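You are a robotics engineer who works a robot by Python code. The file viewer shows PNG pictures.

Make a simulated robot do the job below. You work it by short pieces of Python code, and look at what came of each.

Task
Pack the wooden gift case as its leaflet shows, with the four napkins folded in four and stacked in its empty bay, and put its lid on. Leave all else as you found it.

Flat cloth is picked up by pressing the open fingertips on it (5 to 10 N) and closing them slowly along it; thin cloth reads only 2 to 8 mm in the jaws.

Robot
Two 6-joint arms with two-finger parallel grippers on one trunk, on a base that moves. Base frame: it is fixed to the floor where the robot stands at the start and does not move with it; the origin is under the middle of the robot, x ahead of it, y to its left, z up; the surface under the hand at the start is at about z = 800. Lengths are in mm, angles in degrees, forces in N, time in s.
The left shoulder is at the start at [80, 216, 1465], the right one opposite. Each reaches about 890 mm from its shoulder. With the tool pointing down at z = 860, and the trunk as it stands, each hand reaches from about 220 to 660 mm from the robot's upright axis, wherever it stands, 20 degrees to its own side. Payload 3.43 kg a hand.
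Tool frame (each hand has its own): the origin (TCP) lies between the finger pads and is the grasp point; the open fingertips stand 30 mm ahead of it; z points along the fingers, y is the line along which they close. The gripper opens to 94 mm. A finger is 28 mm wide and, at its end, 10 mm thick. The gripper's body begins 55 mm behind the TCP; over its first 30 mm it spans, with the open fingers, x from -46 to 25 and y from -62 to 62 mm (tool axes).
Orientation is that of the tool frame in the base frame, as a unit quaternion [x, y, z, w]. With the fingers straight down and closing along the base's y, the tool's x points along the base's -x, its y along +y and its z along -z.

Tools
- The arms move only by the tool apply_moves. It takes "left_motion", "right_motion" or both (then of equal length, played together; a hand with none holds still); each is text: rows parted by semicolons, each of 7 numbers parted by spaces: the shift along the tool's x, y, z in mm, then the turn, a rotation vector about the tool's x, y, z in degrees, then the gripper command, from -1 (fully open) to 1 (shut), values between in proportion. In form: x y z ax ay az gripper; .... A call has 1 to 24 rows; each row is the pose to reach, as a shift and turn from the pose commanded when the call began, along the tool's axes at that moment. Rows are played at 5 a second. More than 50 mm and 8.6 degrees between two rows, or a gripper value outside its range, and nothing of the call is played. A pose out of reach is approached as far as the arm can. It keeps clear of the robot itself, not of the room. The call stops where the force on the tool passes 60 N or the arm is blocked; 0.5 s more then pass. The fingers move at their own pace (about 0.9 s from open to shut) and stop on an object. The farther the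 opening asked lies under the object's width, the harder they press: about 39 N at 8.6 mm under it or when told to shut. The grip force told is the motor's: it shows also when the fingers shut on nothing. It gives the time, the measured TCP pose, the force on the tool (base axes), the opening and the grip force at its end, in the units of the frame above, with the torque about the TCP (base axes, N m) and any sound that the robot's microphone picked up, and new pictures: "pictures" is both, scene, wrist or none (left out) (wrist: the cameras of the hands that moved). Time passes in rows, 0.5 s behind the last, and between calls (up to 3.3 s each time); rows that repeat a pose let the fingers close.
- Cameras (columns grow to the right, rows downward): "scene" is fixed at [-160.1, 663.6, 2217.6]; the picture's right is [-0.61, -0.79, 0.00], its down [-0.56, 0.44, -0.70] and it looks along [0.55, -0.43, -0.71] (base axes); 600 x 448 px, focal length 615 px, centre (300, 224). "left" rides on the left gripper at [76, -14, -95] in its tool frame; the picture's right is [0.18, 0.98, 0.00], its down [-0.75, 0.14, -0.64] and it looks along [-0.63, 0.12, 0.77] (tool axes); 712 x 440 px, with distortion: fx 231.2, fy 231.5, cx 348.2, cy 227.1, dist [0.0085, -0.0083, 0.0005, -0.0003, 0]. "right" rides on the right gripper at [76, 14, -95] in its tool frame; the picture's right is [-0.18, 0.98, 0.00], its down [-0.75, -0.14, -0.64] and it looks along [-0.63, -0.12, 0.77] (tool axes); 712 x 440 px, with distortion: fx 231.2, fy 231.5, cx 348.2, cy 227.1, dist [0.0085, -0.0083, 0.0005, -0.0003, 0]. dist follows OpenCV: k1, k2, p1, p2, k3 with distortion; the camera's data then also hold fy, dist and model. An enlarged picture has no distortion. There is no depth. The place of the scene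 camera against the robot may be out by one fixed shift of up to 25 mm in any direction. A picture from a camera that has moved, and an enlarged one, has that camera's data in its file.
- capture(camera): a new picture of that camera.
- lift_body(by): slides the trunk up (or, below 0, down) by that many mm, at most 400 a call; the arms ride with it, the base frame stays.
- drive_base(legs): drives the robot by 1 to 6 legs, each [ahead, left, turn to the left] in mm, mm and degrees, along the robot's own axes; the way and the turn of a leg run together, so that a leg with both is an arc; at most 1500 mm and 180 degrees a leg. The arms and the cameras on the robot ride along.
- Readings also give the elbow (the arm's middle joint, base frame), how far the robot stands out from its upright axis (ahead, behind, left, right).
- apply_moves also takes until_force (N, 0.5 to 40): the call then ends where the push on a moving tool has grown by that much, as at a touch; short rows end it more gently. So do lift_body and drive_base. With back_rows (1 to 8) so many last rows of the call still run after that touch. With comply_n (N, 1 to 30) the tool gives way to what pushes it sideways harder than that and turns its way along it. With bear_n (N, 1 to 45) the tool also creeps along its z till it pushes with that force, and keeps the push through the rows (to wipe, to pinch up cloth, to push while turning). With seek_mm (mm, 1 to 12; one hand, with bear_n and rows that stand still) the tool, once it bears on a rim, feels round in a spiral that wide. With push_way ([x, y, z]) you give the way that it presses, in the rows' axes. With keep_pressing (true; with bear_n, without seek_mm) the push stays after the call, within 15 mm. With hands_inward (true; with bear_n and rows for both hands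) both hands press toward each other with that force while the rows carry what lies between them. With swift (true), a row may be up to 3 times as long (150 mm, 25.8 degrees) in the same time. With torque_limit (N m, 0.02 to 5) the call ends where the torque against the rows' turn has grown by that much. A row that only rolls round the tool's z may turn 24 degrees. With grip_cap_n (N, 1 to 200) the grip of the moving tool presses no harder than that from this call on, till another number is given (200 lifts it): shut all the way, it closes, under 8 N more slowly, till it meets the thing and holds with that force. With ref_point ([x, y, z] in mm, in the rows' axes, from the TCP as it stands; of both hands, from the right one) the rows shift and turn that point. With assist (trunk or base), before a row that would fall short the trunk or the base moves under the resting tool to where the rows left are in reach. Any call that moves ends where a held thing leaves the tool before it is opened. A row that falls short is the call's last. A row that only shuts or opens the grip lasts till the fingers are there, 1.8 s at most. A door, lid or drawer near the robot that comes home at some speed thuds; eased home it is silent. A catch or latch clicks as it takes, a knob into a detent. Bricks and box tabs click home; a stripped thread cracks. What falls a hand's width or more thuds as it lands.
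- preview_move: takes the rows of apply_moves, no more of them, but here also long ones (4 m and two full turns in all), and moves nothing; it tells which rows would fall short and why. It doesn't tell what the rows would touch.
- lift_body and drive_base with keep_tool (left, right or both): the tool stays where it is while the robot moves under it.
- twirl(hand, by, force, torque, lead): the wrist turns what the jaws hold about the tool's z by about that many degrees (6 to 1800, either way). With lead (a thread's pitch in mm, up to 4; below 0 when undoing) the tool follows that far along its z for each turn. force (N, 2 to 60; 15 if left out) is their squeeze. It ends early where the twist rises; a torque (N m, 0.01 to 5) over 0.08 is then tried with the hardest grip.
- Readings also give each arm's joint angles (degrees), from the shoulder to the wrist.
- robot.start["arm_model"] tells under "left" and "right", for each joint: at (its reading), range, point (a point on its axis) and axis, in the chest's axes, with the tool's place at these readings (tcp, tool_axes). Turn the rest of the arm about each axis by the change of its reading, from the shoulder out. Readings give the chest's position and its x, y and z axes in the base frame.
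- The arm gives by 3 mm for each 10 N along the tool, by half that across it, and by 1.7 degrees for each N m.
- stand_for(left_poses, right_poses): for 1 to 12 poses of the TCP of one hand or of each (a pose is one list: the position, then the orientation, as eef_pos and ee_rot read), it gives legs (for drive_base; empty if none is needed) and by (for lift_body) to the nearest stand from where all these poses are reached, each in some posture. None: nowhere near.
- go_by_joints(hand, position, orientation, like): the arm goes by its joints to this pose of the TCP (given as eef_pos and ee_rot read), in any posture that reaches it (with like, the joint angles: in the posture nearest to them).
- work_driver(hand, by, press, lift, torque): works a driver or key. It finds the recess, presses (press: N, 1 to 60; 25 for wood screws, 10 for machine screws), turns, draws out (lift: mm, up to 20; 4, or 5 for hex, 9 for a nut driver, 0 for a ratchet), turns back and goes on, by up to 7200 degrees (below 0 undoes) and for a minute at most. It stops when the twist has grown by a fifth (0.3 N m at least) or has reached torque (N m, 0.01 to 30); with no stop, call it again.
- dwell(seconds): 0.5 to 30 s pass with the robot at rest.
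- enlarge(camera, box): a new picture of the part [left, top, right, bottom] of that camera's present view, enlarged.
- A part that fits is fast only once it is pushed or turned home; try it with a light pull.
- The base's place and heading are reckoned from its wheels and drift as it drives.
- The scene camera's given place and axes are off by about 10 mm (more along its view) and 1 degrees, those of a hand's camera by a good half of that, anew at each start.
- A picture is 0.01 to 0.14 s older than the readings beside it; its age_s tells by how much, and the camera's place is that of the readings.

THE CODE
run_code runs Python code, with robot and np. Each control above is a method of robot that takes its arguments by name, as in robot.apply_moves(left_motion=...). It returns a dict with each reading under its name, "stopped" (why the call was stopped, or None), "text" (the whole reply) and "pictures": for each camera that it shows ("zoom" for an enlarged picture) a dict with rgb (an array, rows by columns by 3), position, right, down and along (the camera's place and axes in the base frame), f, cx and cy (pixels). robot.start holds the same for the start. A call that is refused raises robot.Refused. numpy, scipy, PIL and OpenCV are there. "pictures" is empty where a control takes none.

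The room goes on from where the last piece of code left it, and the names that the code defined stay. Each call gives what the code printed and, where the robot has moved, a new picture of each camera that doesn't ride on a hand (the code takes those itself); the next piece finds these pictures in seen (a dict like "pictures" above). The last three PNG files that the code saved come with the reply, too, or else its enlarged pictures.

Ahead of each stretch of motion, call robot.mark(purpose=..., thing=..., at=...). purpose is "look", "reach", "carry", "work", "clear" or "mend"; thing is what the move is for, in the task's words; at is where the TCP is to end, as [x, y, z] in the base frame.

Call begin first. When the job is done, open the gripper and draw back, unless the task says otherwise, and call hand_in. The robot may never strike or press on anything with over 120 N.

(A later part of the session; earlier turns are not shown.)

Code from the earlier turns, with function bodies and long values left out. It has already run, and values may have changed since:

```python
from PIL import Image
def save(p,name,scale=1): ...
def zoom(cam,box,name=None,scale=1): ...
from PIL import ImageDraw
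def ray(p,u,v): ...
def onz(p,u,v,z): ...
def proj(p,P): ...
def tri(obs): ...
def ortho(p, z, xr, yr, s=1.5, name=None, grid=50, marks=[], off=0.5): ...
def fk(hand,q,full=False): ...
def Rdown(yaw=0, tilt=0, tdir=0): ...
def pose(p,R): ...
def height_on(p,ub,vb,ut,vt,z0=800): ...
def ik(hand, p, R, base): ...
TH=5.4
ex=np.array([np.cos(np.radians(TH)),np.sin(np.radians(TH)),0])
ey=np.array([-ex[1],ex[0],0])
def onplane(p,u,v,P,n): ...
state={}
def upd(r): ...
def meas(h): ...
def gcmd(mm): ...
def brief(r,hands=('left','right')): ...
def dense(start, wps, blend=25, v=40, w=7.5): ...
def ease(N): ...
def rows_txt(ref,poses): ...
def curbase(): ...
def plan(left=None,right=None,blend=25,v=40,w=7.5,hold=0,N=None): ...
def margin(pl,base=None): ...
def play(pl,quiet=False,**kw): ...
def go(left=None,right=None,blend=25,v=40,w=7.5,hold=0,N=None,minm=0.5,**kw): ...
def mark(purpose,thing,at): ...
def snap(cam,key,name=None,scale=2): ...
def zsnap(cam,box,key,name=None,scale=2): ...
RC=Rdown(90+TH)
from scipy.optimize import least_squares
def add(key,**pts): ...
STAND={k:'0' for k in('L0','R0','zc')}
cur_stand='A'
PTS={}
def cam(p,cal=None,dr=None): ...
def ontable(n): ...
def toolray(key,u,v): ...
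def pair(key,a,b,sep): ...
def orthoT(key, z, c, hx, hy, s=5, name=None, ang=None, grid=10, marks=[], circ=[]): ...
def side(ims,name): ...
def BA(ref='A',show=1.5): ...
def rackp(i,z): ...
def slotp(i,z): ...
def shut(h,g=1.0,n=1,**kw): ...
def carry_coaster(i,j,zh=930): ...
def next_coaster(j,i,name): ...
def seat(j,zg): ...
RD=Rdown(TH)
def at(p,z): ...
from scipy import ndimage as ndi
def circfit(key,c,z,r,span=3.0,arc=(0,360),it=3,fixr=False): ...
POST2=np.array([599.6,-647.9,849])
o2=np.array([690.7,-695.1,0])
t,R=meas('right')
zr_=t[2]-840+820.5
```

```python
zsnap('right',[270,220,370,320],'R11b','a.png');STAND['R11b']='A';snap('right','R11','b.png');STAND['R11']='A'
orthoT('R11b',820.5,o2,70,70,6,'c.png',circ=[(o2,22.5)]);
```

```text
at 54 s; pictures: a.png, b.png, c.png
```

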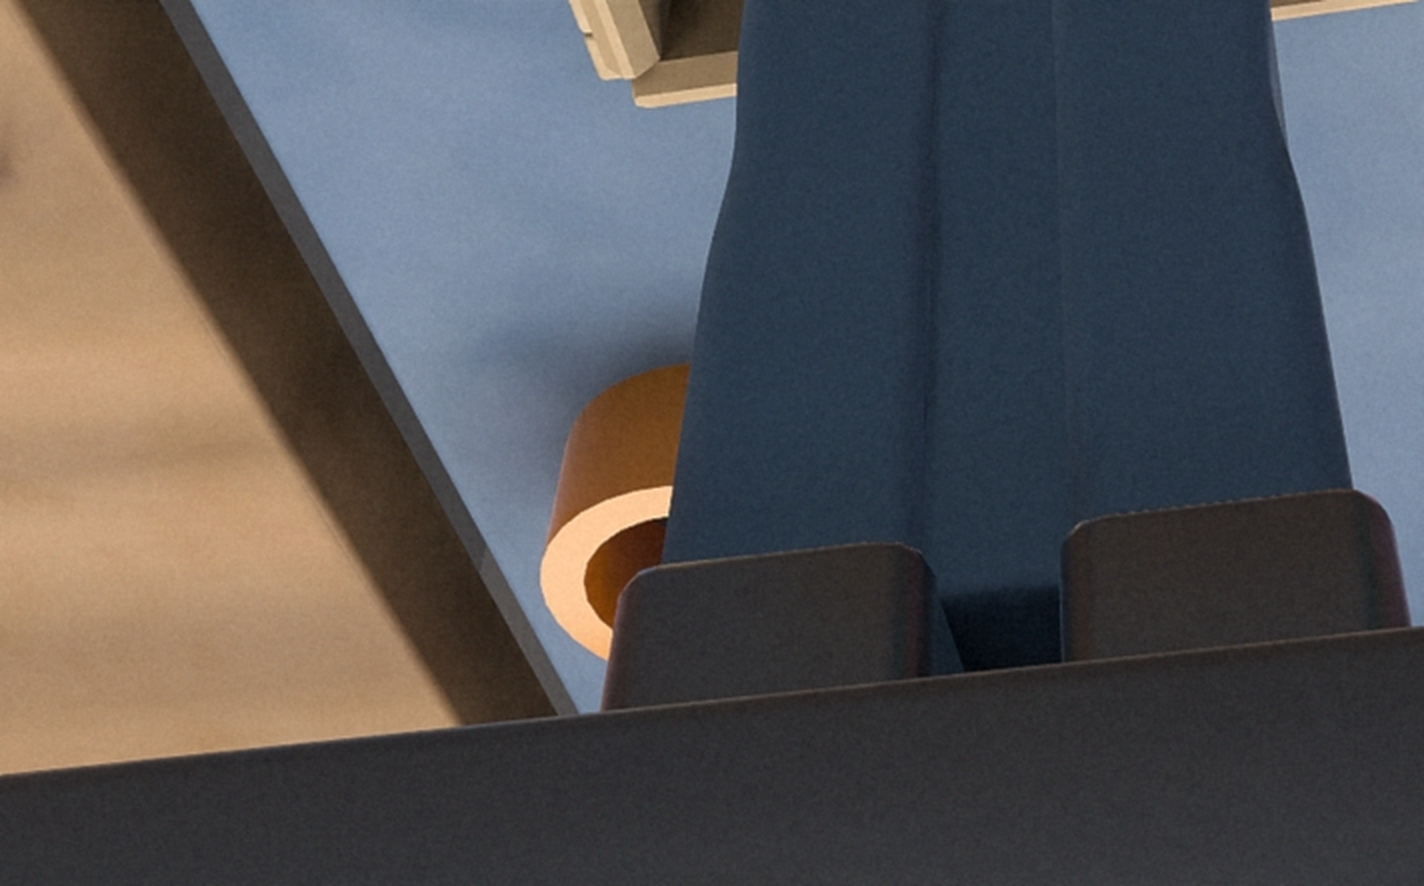

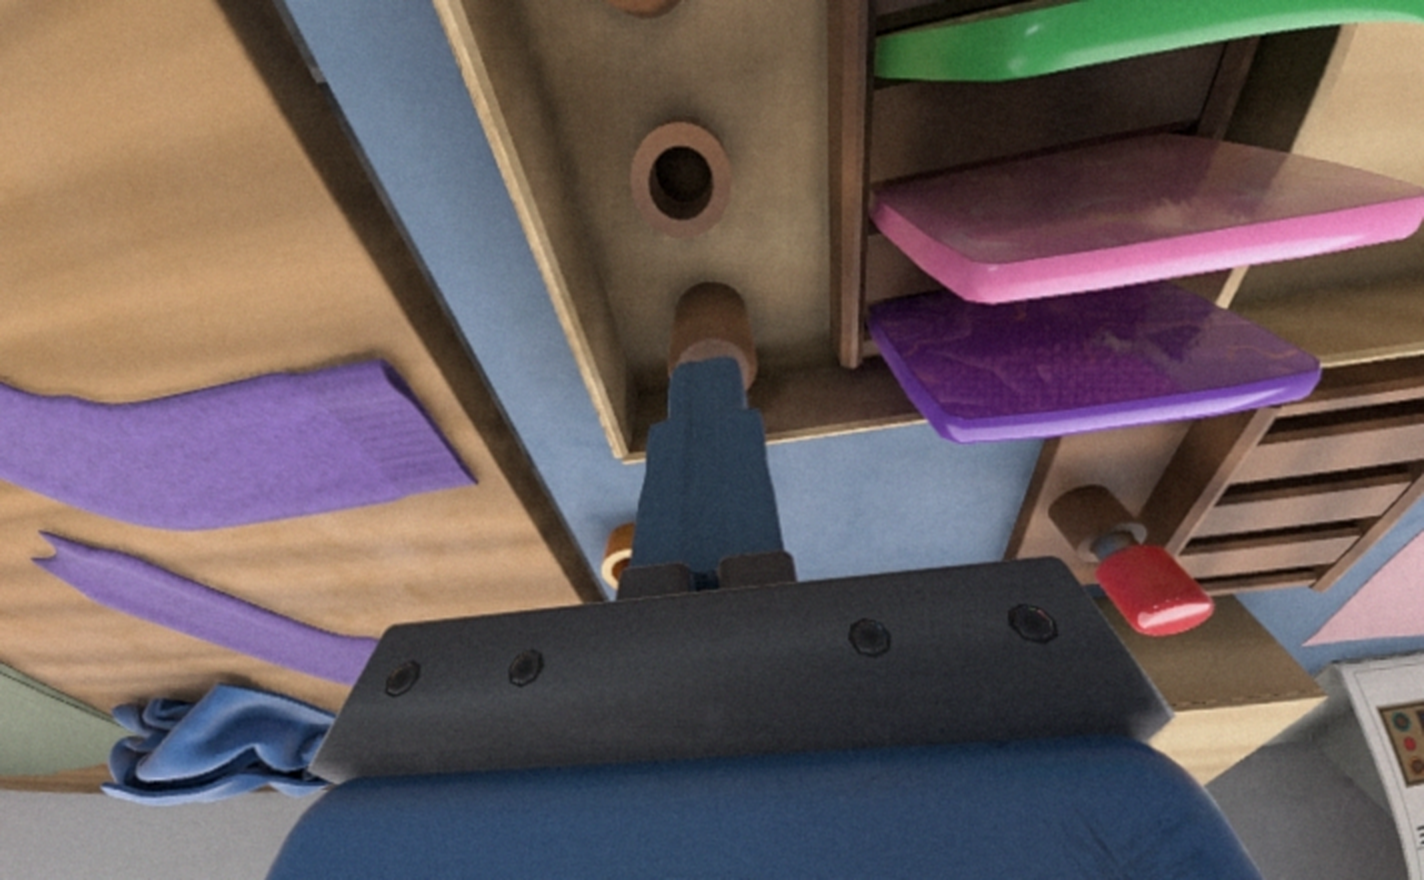

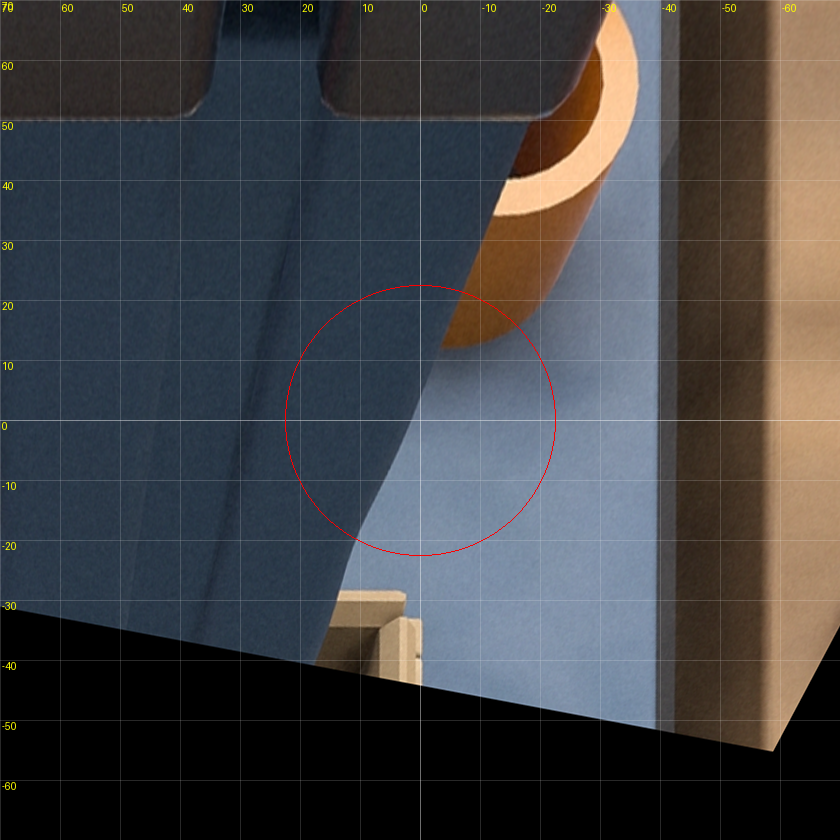

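```python
def onx(key,u,v,x=14):
    o,d=toolray(key,u,v);return o+d*(x-o[0])/d[0]
for uv in [(924,138),(1000,120),(1105,200),(1145,345),(1230,348),(1365,690),(925,385),(985,880),(455,220),(312,260),(268,470),(175,512),(60,880),(420,450),(470,480)]: print(uv,onx('R2f',*uv))
c=o2+56*ex-14*ey
print(circfit('R11b',c,820.5,22.5,arc=(175,290),fixr=True),circfit('R11b',c,820.5,16.5,arc=(180,280),fixr=True))
```

```text
(924, 138) [14.  15.5 30.7]
(1000, 120) [14.  20.5 31.3]
(1105, 200) [14.  25.4 19. ]
(1145, 345) [14. 25.  3.]
(1230, 348) [14.  29.3  1.5]
(1365, 690) [ 14.   29.5 -25.8]
(925, 385) [14.  12.9  2.5]
(985, 880) [ 14.  12. -34.]
(455, 220) [ 14.  -16.3  30.5]
(312, 260) [ 14.  -26.1  28.4]
(268, 470) [ 14.  -25.4   4.3]
(175, 512) [ 14.  -30.6   1.6]
(60, 880) [ 14.  -30.6 -26.9]
(420, 450) [ 14.  -16.1   3.9]
(470, 480) [ 14.  -12.9   0.2]
([748.4, -703.59], 22.5, 0.09, 27) ([748.36, -703.68], 16.5, 0.07, 23)
at 54 s; pictures: none, as the robot has not moved
```

```python
o2=np.array([748.4,-703.6,0])
mark('mend','orange ring',at(o2,833))
r=go(right=[(at(o2,896)-40*ex,RD,gcmd(62)),(at(o2,880),RD,gcmd(62),25),(at(o2,833),RD,gcmd(58),15)],blend=15)
zsnap('right',[260,130,460,290],'R12a','a.png');STAND['R12a']='A'
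t,R=meas('right');print(t,circfit('R12a',t,820.5,22.5),circfit('R12a',t,820.5,16.5))
```

```text
Traceback (most recent call last):
  File "code36", line 4, in <module>
    r=go(right=[(at(o2,896)-40*ex,RD,gcmd(62)),(at(o2,880),RD,gcmd(62),25),(at(o2,833),RD,gcmd(58),15)],blend=15)
  File "code12", line 58, in go
    if min(m.values())<minm: raise RuntimeError(f'IK margin {m}')
                             ^^^^^^^^^^^^^^^^^^^^^^^^^^^^^^^^^^^^
RuntimeError: IK margin {'right': 0.2}
at 54 s; pictures: none, as the robot has not moved
```

```python
r=go(right=[(at(o2,920),RD,gcmd(60))])
r=upd(robot.lift_body(by=-45));brief(r,['right'])
r=go(right=[(at(o2,833),RD,gcmd(60))],v=15)
zsnap('right',[260,130,460,290],'R12a','a.png');STAND['R12a']='A'
t,R=meas('right');print(t,circfit('R12a',t,820.5,22.5),circfit('R12a',t,820.5,16.5))
```

```text
t=55.9 stopped=None base=[188.0, -254.8, -0.1] chest=[ 189.3 -253.3 1464.9]
 right: p=[ 749.2 -703.5  920.7] yaw=5.4 z=[-0.0, 0.002, -1.0] F=[ 0.3 -1.3  0.2] M=[0.21, 0.06, -0.22] open=60.3 grip=0.1 q=[ 26.   31.    0.   57.2   0.1 -88.1 -31.5]
 | right joints allow a turn about the tool's z of: [200.0, -140.0]
t=57.0 stopped=None base=[188.0, -254.8, -0.1] chest=[ 188.8 -253.2 1420.1]
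 right: p=[ 748.8 -703.1  875.9] yaw=5.4 z=[0.002, 0.0, -1.0] F=[-0.1 -0.4  1.3] M=[0.25, -0.15, -0.26] open=60.3 grip=0.1 q=[ 26.   30.8   0.   57.4   0.1 -88.1 -31.4]
t=58.4 stopped=None base=[188.0, -254.8, -0.1] chest=[ 189.1 -253.1 1420.1]
 right: p=[ 747.6 -703.8  832.4] yaw=5.4 z=[0.002, 0.0, -1.0] F=[ 0.5 -1.1  1.9] M=[0.44, 0.16, -0.23] open=60.3 grip=0.0 q=[ 26.1  33.1   0.   45.4   0.1 -78.5 -31.6]
 | right joints allow a turn about the tool's z of: [200.0, -140.0]
[ 747.6 -703.8  832.4] ([748.2, -703.48], 22.46, 0.02, 86) ([748.17, -703.5], 16.6, 0.01, 90)
at 58 s; pictures: scene, a.png
```

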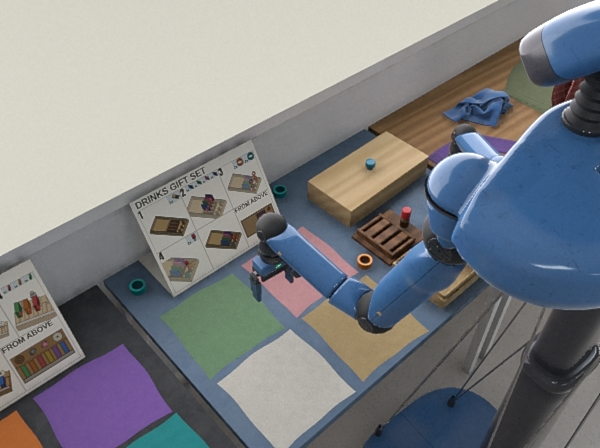

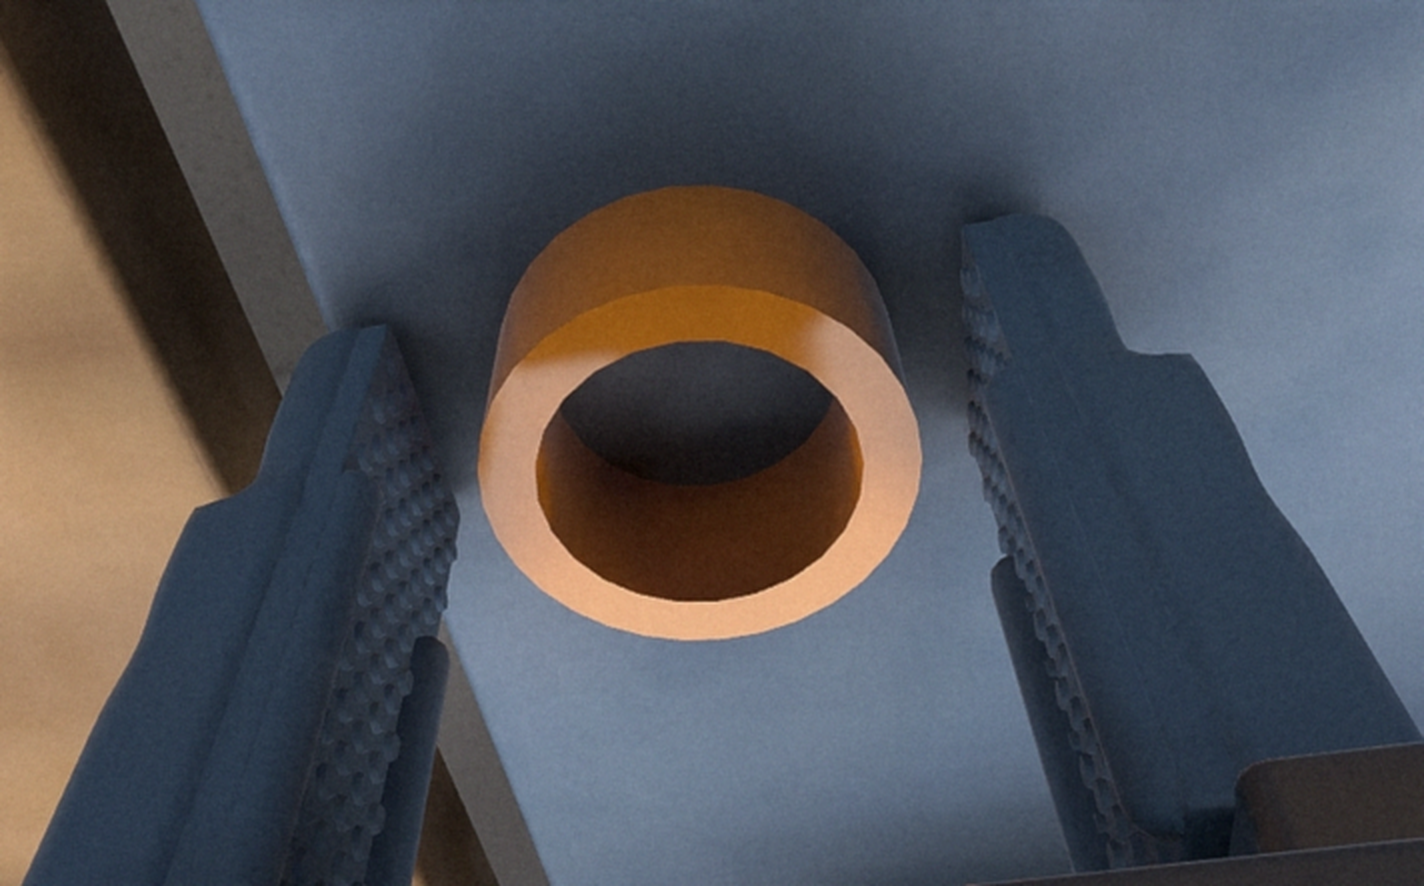

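```python
r=shut('right',gcmd(41),n=3,grip_cap_n=10)
zsnap('right',[260,130,460,290],'R13a','a.png');STAND['R13a']='A'
t,R=meas('right');print(t,circfit('R13a',t,820.5,22.5),circfit('R13a',t,820.5,16.5))
```

```text
t=60.6 stopped=None base=[188.0, -254.8, -0.1] chest=[ 189.3 -253.2 1420.1]
 right: p=[ 748.7 -703.9  833.1] yaw=5.4 z=[0.0, 0.0, -1.0] F=[-0.4 -1.2  1.7] M=[0.4, -0.03, -0.19] open=44.4 grip=8.2 q=[ 26.1  33.4   0.   45.1   0.  -78.5 -31.5]
 | right joints allow a turn about the tool's z of: [200.0, -140.0]
[ 748.7 -703.9  833.1] ([748.67, -704.46], 22.59, 0.09, 70) ([748.65, -704.44], 16.69, 0.0, 81)
at 61 s; pictures: scene, a.png
```

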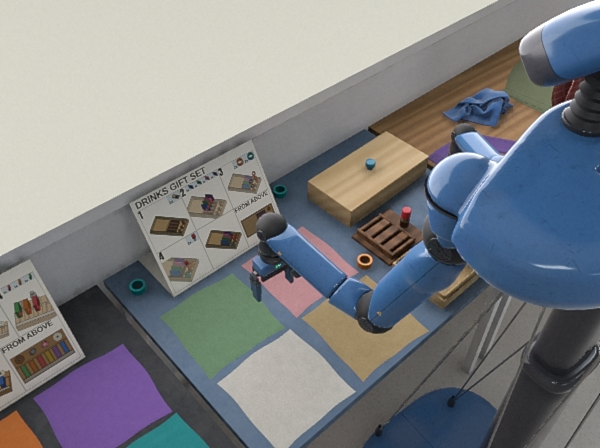

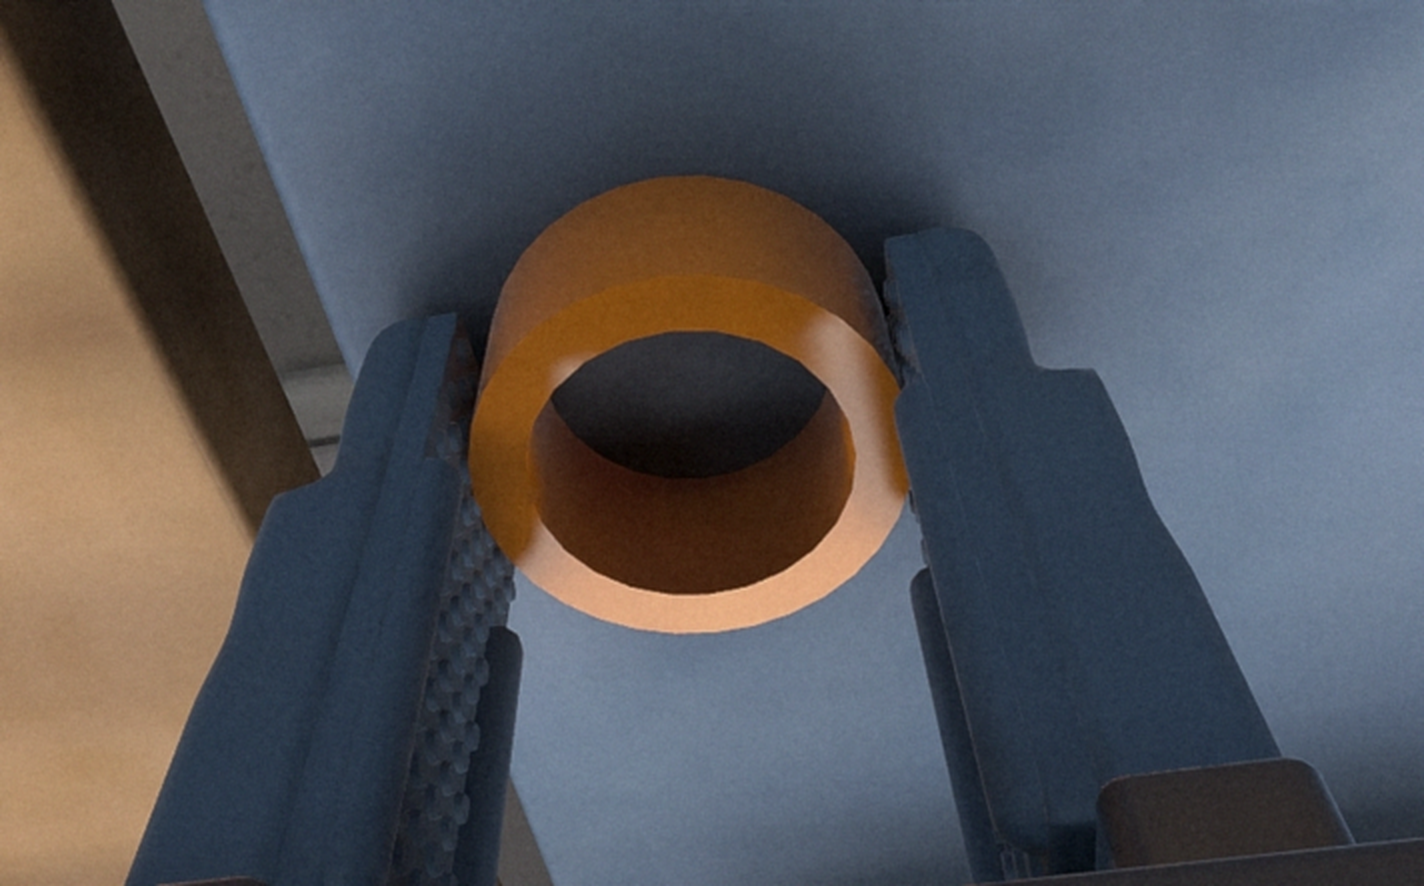

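```python
GR=gcmd(41)
mark('carry','orange ring',at(POST2,853))
r=go(right=[(at(o2,900),RD,GR,25),(at(POST2,902),RD,GR,35),(at(POST2,890),RD,GR,10)],blend=22)
def ringcheck(key,dz,name='a.png'):
    zsnap('right',[260,100,460,290],key,name);STAND[key]=cur_stand
    t,R=meas('right');c=circfit(key,t,t[2]-dz,16.5);print('tcp',t,'ring',c,circfit(key,t,t[2]-dz,22.5));return np.array([*(np.array(c[0])-t[:2]),0])
off=ringcheck('R14a',12.6);print(off)
```

```text
t=63.0 stopped=None base=[188.0, -254.8, -0.1] chest=[ 189.7 -253.5 1420.1]
 right: p=[ 599.5 -648.7  889.6] yaw=5.4 z=[-0.0, 0.002, -1.0] F=[ 1.1 -1.3  1.2] M=[0.24, 0.0, -0.09] open=44.4 grip=9.1 q=[  28.6    3.3    0.    99.5    0.1 -102.9  -33.9]
 | right joints allow a turn about the tool's z of: [200.0, -130.0]
tcp [ 599.5 -648.7  889.6] ring ([599.51, -649.21], 16.66, 0.01, 81) ([599.54, -649.25], 22.59, 0.09, 83)
[ 0.  -0.5  0. ]
at 63 s; pictures: scene, a.png
```

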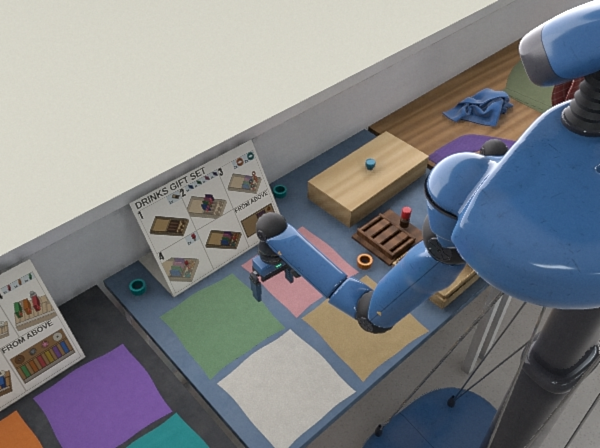

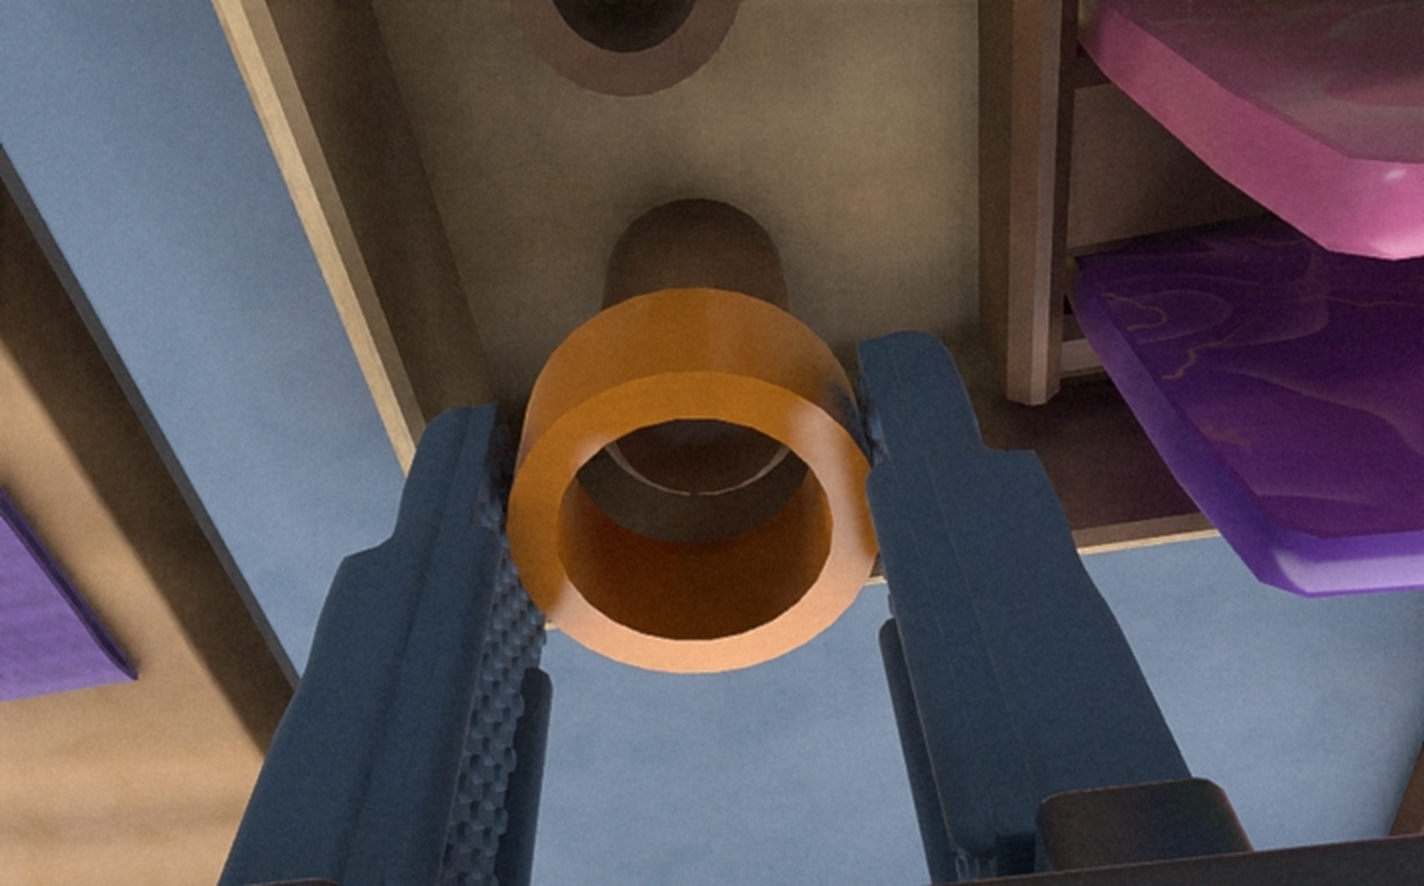

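```python
r=go(right=[(at(POST2,853)-off,RD,GR)],v=6,until_force=6)
zsnap('right',[260,100,460,290],'R15a','a.png');STAND['R15a']='A'
if not r['stopped']:
    mark('clear','orange ring',at(POST2,900));shut('right',gcmd(50))
    zsnap('right',[260,100,460,290],'R16a','b.png');STAND['R16a']='A'
```

```text
t=65.0 stopped=None base=[188.0, -254.8, -0.1] chest=[ 189.2 -253.2 1420.1]
 right: p=[ 599.2 -646.9  852.3] yaw=5.4 z=[0.0, 0.0, -1.0] F=[ 0.2  0.1 -0.3] M=[0.08, -0.05, -0.27] open=44.4 grip=8.8 q=[ 28.3   2.9   0.   93.3   0.  -96.2 -33.7]
 | right joints allow a turn about the tool's z of: [200.0, -130.0]
t=65.6 stopped=None base=[188.0, -254.8, -0.1] chest=[ 189.2 -253.2 1420.1]
 right: p=[ 599.4 -646.9  853.1] yaw=5.4 z=[0.0, 0.0, -1.0] F=[0.2 0.3 0. ] M=[0.06, -0.04, -0.31] open=50.4 grip=0.0 q=[ 28.3   3.    0.   93.4   0.  -96.3 -33.7]
 | right joints allow a turn about the tool's z of: [200.0, -130.0]
at 66 s; pictures: scene, a.png, b.png
```

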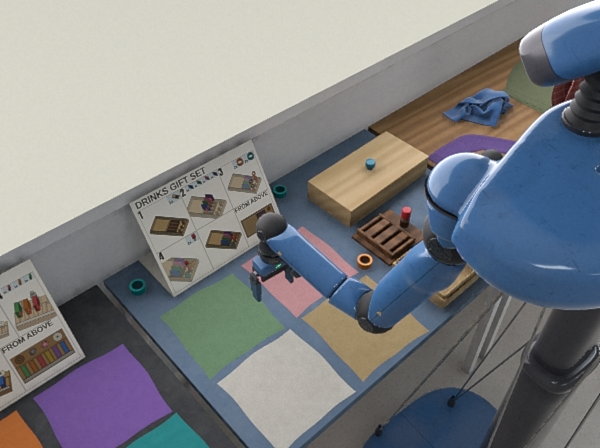

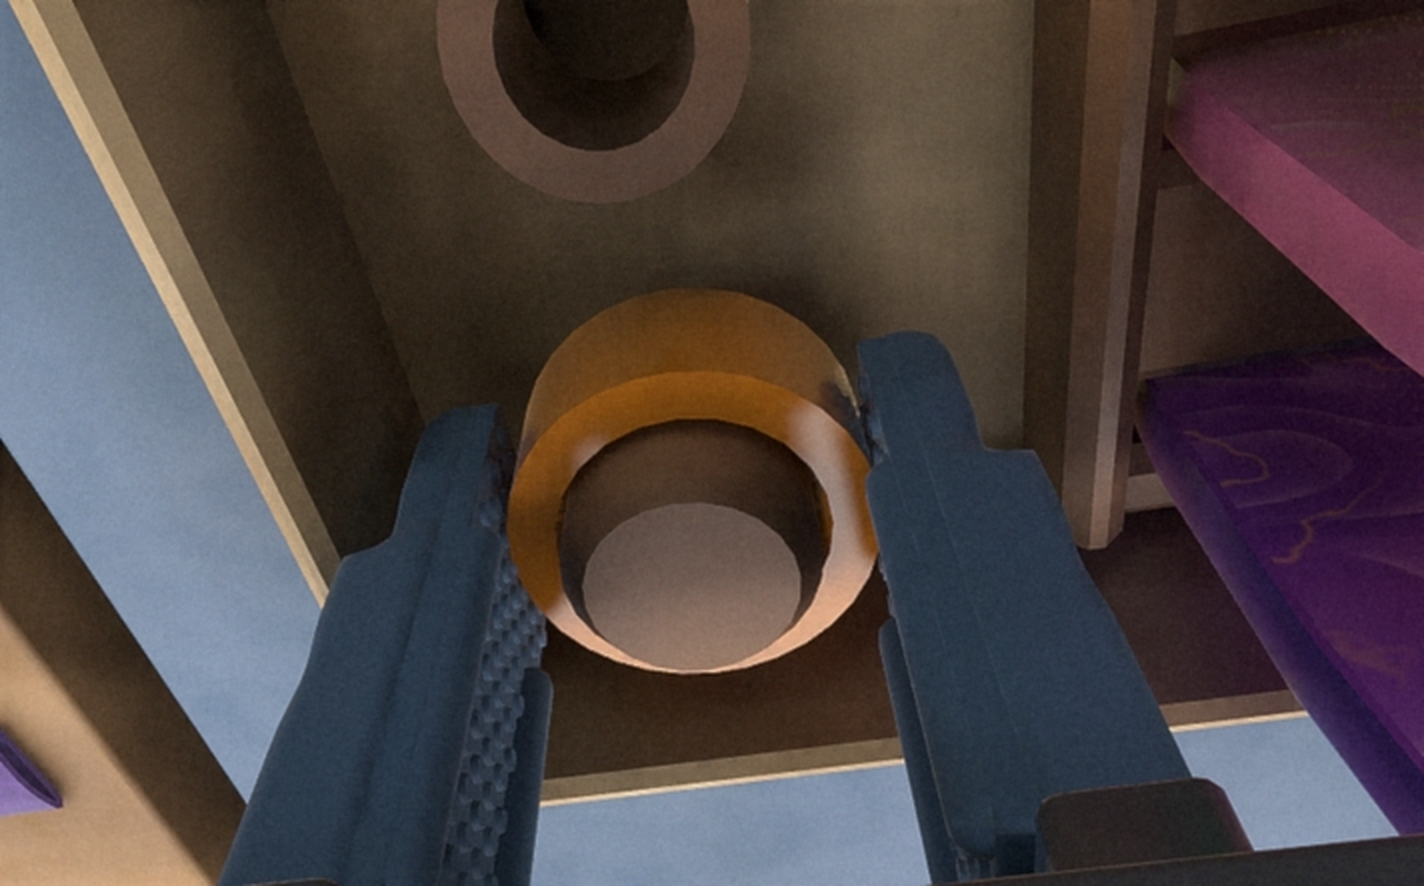

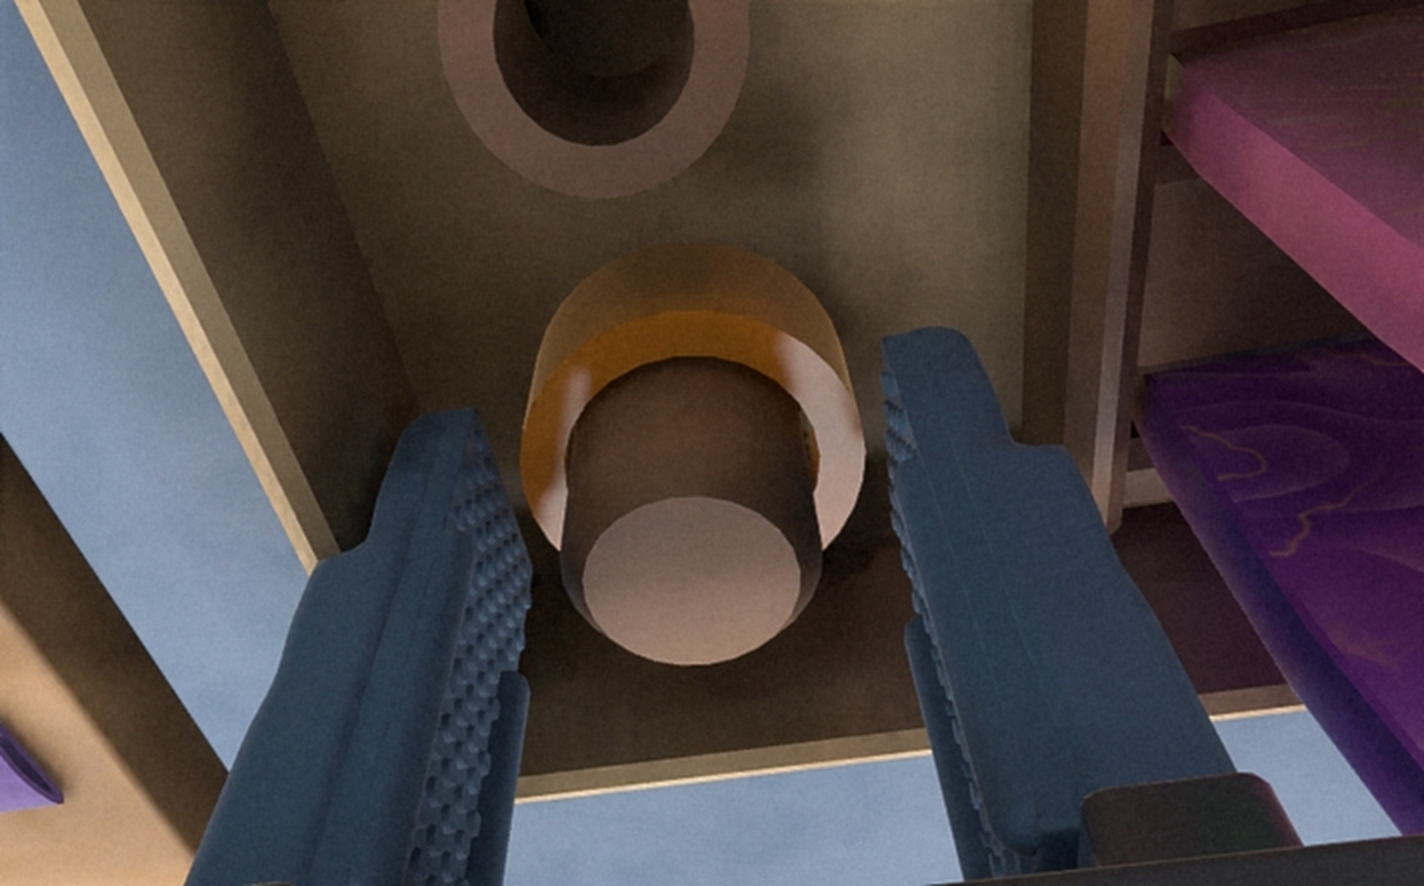

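```python
c=[circfit(k,PTS['or1'],820.3,22.5)[0] for k in('L1a','zbay')];print(c)
o1=np.array([678.1,-256.4,0])
mark('reach','orange ring',at(o1,834))
r=go(right=[(at(POST2,890)-off,RD,gcmd(50),25),(at(POST2,940),RD,gcmd(50)),(at(o1,940),RD,gcmd(60)),(at(o1,865),RD,gcmd(60),30),(at(o1,834),RD,gcmd(60),15)],blend=22)
o=ringcheck('R17a',meas('right')[0][2]-820.4)
```

```text
[[679.29, -256.3], [678.69, -256.16]]
t=69.8 stopped=None base=[188.0, -254.8, -0.1] chest=[ 189.2 -253.2 1420.1]
 right: p=[ 676.8 -256.1  834.2] yaw=5.6 z=[0.004, -0.002, -1.0] F=[-0.3 -0.1 -1. ] M=[0.27, 0.04, -0.16] open=60.5 grip=0.0 q=[-27.6  17.2   0.   71.2  -0.2 -88.2  22. ]
 | right joints allow a turn about the tool's z of: [150.0, -190.0]
tcp [ 676.8 -256.1  834.2] ring ([679.33, -256.33], 16.61, 0.0, 90) ([679.34, -256.32], 22.51, 0.01, 90)
at 70 s; pictures: scene, a.png
```

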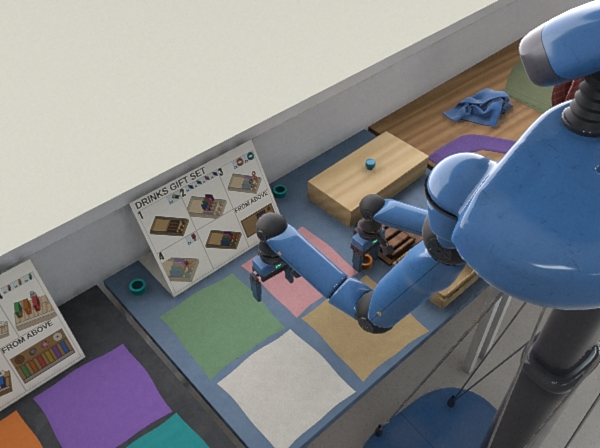

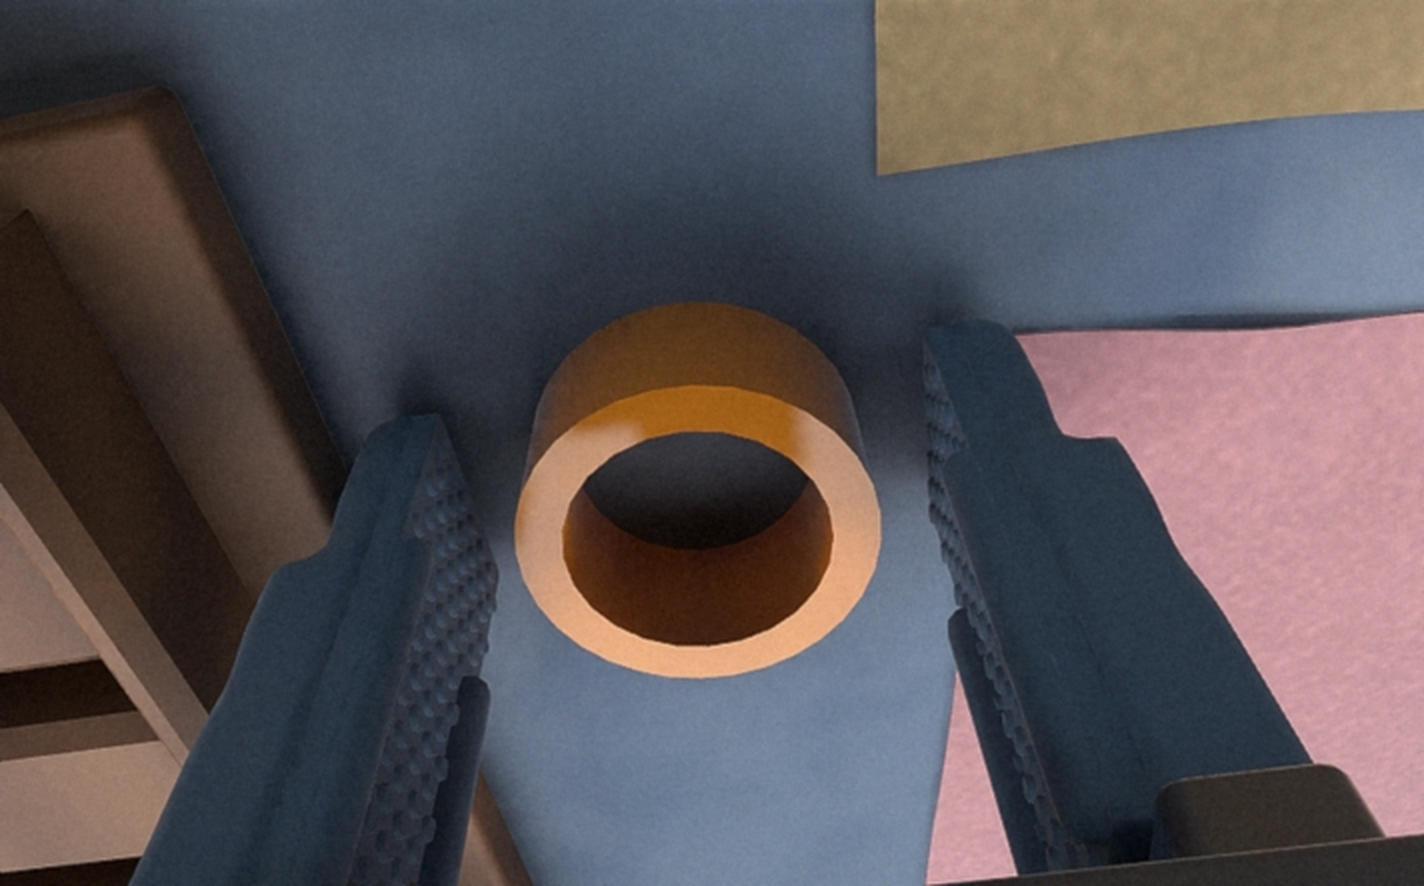

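```python
r=play({'right':[(np.array([679.0,-256.3,833.5]),RD,gcmd(56))]+[(np.array([679.0,-256.3,833.5]),RD,GR)]*4},grip_cap_n=10)
assert 43<state['right_opening']<47
dz=meas('right')[0][2]-820.4
mark('carry','orange ring',at(POST2,859))
r=go(right=[(at(o1,870),RD,GR,20),(at(o1,945),RD,GR),(at(POST2,945),RD,GR),(at(POST2,891),RD,GR,20)],blend=22)
off=ringcheck('R18a',dz);print(off,dz)
```

```text
t=72.3 stopped=None base=[188.0, -254.8, -0.1] chest=[ 189.1 -253.1 1420.1]
 right: p=[ 679.4 -256.5  833.6] yaw=5.2 z=[-0.004, 0.006, -1.0] F=[-0.1  1.5 -0.2] M=[-0.06, 0.04, -0.08] open=43.5 grip=11.0 q=[-27.2  17.8   0.   70.2   0.3 -88.1  22. ]
 | right joints allow a turn about the tool's z of: [150.0, -190.0]
t=76.5 stopped=None base=[188.0, -254.8, -0.1] chest=[ 189.2 -253.1 1420.1]
 right: p=[ 600.5 -647.9  892.1] yaw=5.7 z=[0.002, -0.002, -1.0] F=[-0.4 -0.1 -0.4] M=[0.03, -0.07, -0.07] open=43.5 grip=11.4 q=[  28.3    3.4    0.    99.8   -0.1 -103.1  -34. ]
 | right joints allow a turn about the tool's z of: [200.0, -130.0]
tcp [ 600.5 -647.9  892.1] ring ([600.9, -648.34], 16.64, 0.01, 83) ([600.94, -648.34], 22.51, 0.1, 82)
[ 0.4 -0.4  0. ] 13.200000000000045
at 77 s; pictures: scene, a.png
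```

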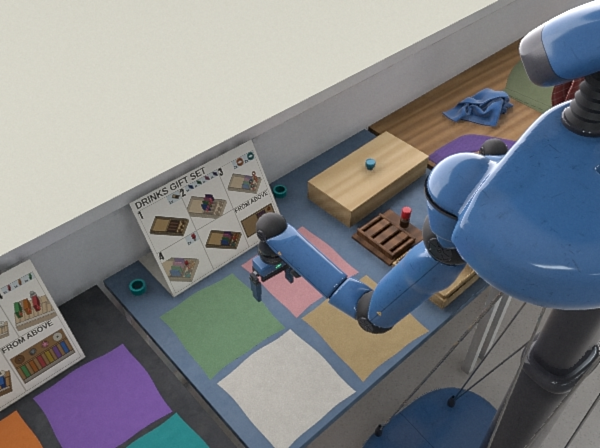

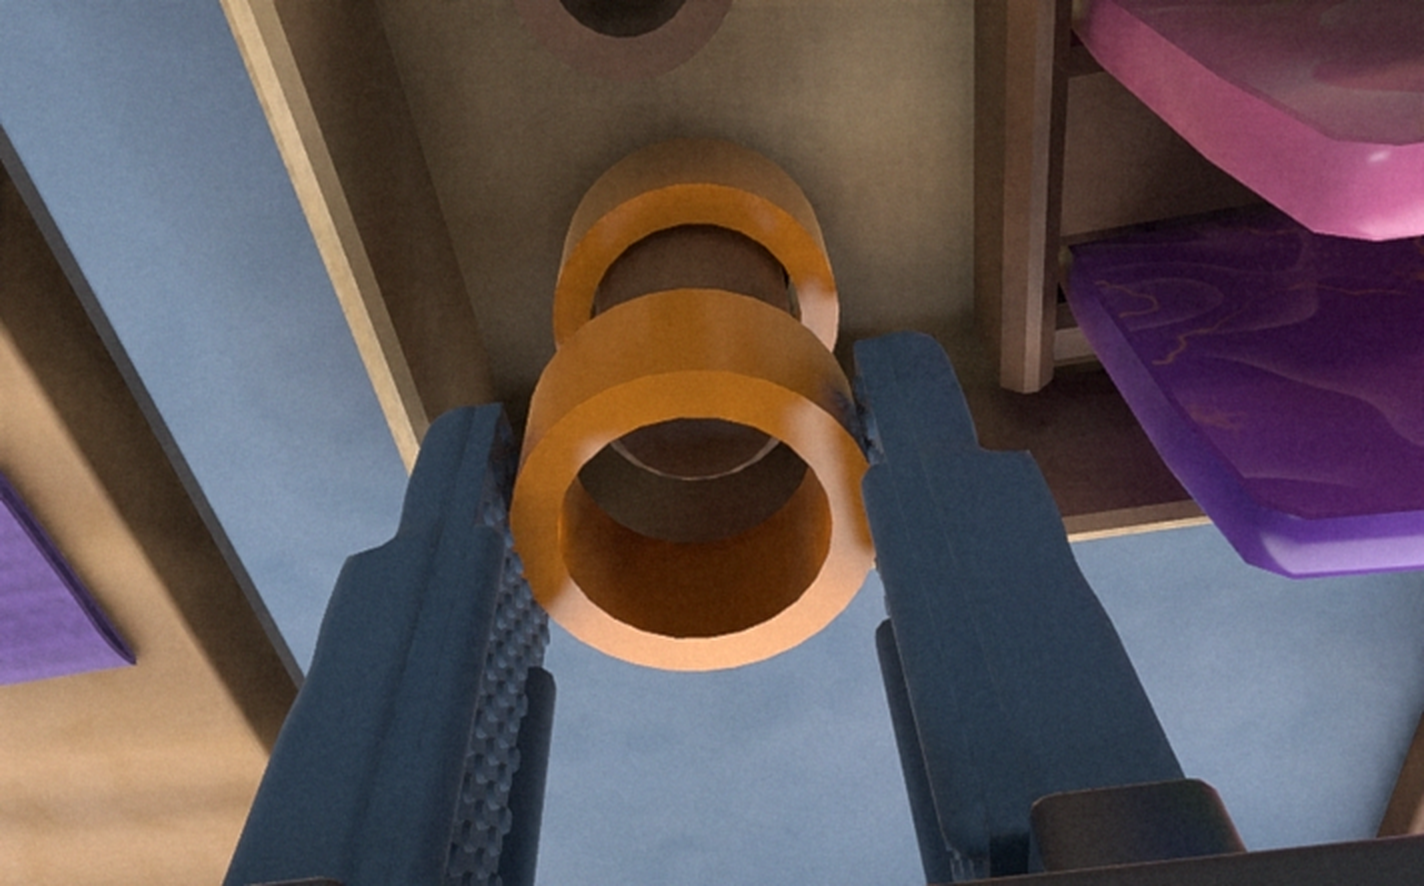

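```python
r=go(right=[(at(POST2,859.5)-off,RD,GR)],v=6,until_force=6)
assert meas('right')[0][2]<863
mark('clear','orange ring',at(POST2,940));shut('right',gcmd(50))
zsnap('right',[260,100,460,290],'R19a','a.png');STAND['R19a']='A'
s1,s2=cam('zt1'),cam('zt2')
T1=onz(s1,433/2,709/2,820.4);T2=onz(s2,601/2,502/2,820.4)
print(circfit('zt1',T1,820.4,22.5),circfit('zt2',T2,820.4,22.5),circfit('R2c',T2,820.4,16.5,span=4))
LB1=onz(s1,705/2,799/2,800);LB2=onz(s1,438/2,522/2,800);RB1=onz(s2,637/2,792/2,800);n=RB1-LB1;n/=np.linalg.norm(n)
LT=onplane(s1,370/2,102/2,LB1,n);RT=onplane(s2,377/2,113/2,RB1,n)
print('leaflet',LB1,LB2,RB1,LT,RT,onz(cam('R2c'),920/2,672/2,800),onz(cam('R2c'),385/2,738/2,800))
print('back',onz(s1,176/2,680/2,800),onz(s2,1200/2,65/2,800))
print({k:PTS[k] for k in('lidBfl','lidBnl','lidTfl','lidTnl')})
print('base stays',[onz(cam('S1a'),u/2,v/2,z) for u,v in((150,790),(500,652)) for z in (250,300)])
```

```text
t=78.3 stopped=None base=[188.0, -254.8, -0.1] chest=[ 188.8 -252.9 1420.2]
 right: p=[ 599.2 -647.3  860.7] yaw=5.2 z=[0.0, -0.002, -1.0] F=[-0.6  0.2  3.2] M=[-0.01, -0.05, 0.02] open=43.5 grip=11.3 q=[ 28.3   3.    0.   94.7   0.  -97.6 -33.6]
 | right joints allow a turn about the tool's z of: [200.0, -130.0]
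t=79.2 stopped=None base=[188.0, -254.8, -0.1] chest=[ 189.4 -253.4 1420. ]
 right: p=[ 599.5 -647.3  859.1] yaw=5.2 z=[0.0, 0.0, -1.0] F=[-0.5  0.1 -0.1] M=[-0.08, -0.09, 0.04] open=50.6 grip=0.0 q=[ 28.3   3.    0.   94.5   0.  -97.4 -33.5]
 | right joints allow a turn about the tool's z of: [200.0, -130.0]
([996.15, 331.67], 22.58, 0.12, 90) ([1082.1, -234.55], 22.51, 0.19, 90) ([1082.55, -234.44], 16.58, 0.15, 89)
leaflet [911.  263.2 800. ] [1099.6  280.8  800. ] [ 948.9 -156.4  800. ] [1058.3  276.5 1063.7] [1096.6 -143.1 1062.1] [ 948.4 -153.1  800. ] [1138.6 -135.9  800. ]
back [1086.4  400.2  800. ] [1181.2 -661.4  800. ]
{'lidBfl': array([1010.3, -295.9,  799.6]), 'lidBnl': array([ 821. , -319. ,  799.8]), 'lidTfl': array([1011.2, -296. ,  875. ]), 'lidTnl': array([ 821.2, -317.3,  873.5])}
base stays [array([ 436.1, -172.1,  250. ]), array([ 420.7, -151.4,  300. ]), array([ 361.4, -450.6,  250. ]), array([ 347.9, -422.7,  300. ])]
at 79 s; pictures: scene, a.png
```

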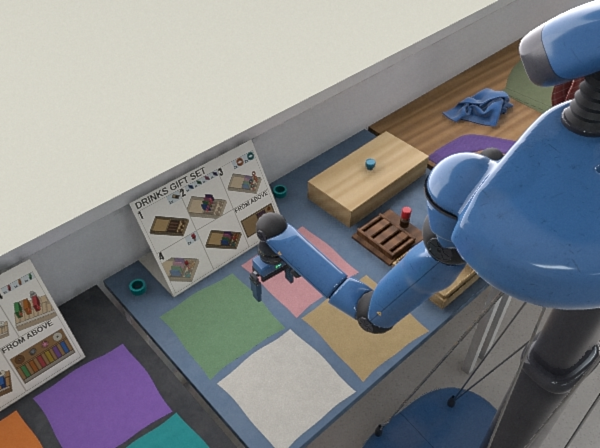

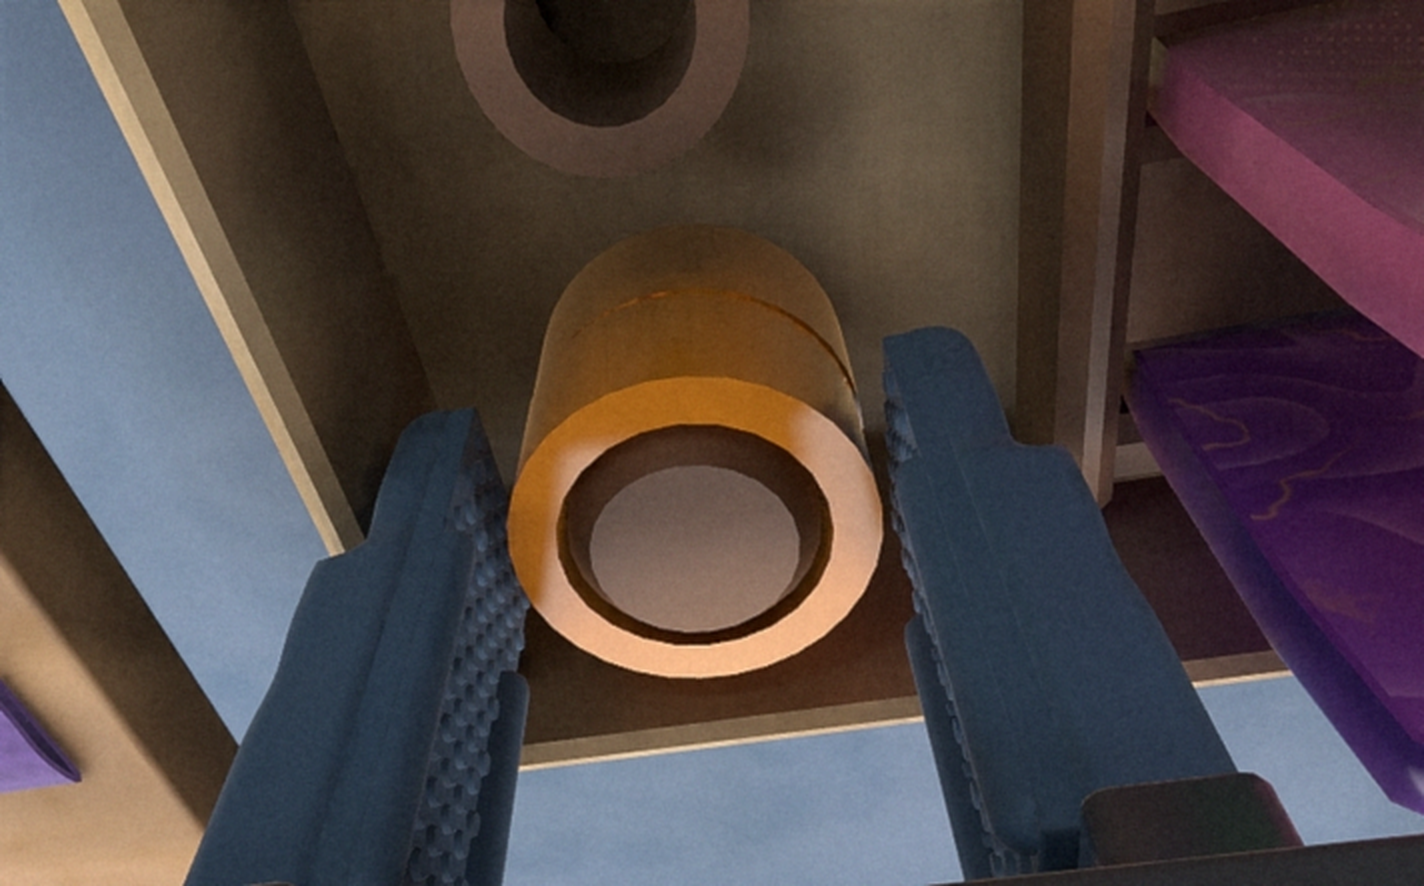

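```python
for uv in [(385,627),(1058,557),(312,768),(1172,715),(330,785),(1150,742),(268,878),(1262,878)]: print(uv,onx('R11',*uv,x=25),onx('R11',*uv,x=22))
p=zsnap('scene',[235,200,335,310],'S2g','a.png');STAND['S2g']='A'
q=cam('S2g');t,R=meas('left');I=Image.open('a.png');D=ImageDraw.Draw(I)
for zz,col in((-55,'red'),(-85,'yellow'),(-130,'lime')):
    c=[tuple(proj(q,t+R.apply([x,y,zz]))*2) for x,y in((25,50),(25,-50),(-46,-50),(-46,50),(25,50))];D.line(c,fill=col)
c=proj(q,t+R.apply([81,-16,-104]))*2;D.ellipse([c[0]-4,c[1]-4,c[0]+4,c[1]+4],fill='red');I.save('b.png')
```

```text
(385, 627) [ 25.  -46.2 -56.3] [ 22.  -49.5 -54.3]
(1058, 557) [ 25.   45.1 -56.5] [ 22.   47.  -54.5]
(312, 768) [ 25.  -45.4 -74.2] [ 22.  -48.6 -73.2]
(1172, 715) [ 25.   45.2 -74.4] [ 22.   47.1 -73.4]
(330, 785) [ 25.  -41.7 -76.1] [ 22.  -44.7 -75.2]
(1150, 742) [ 25.   42.  -76.4] [ 22.   43.7 -75.6]
(268, 878) [ 25.  -43.5 -84.1] [ 22.  -46.6 -83.7]
(1262, 878) [ 25.   43.8 -86.1] [ 22.   45.6 -85.7]
at 79 s; pictures: a.png, b.png
```

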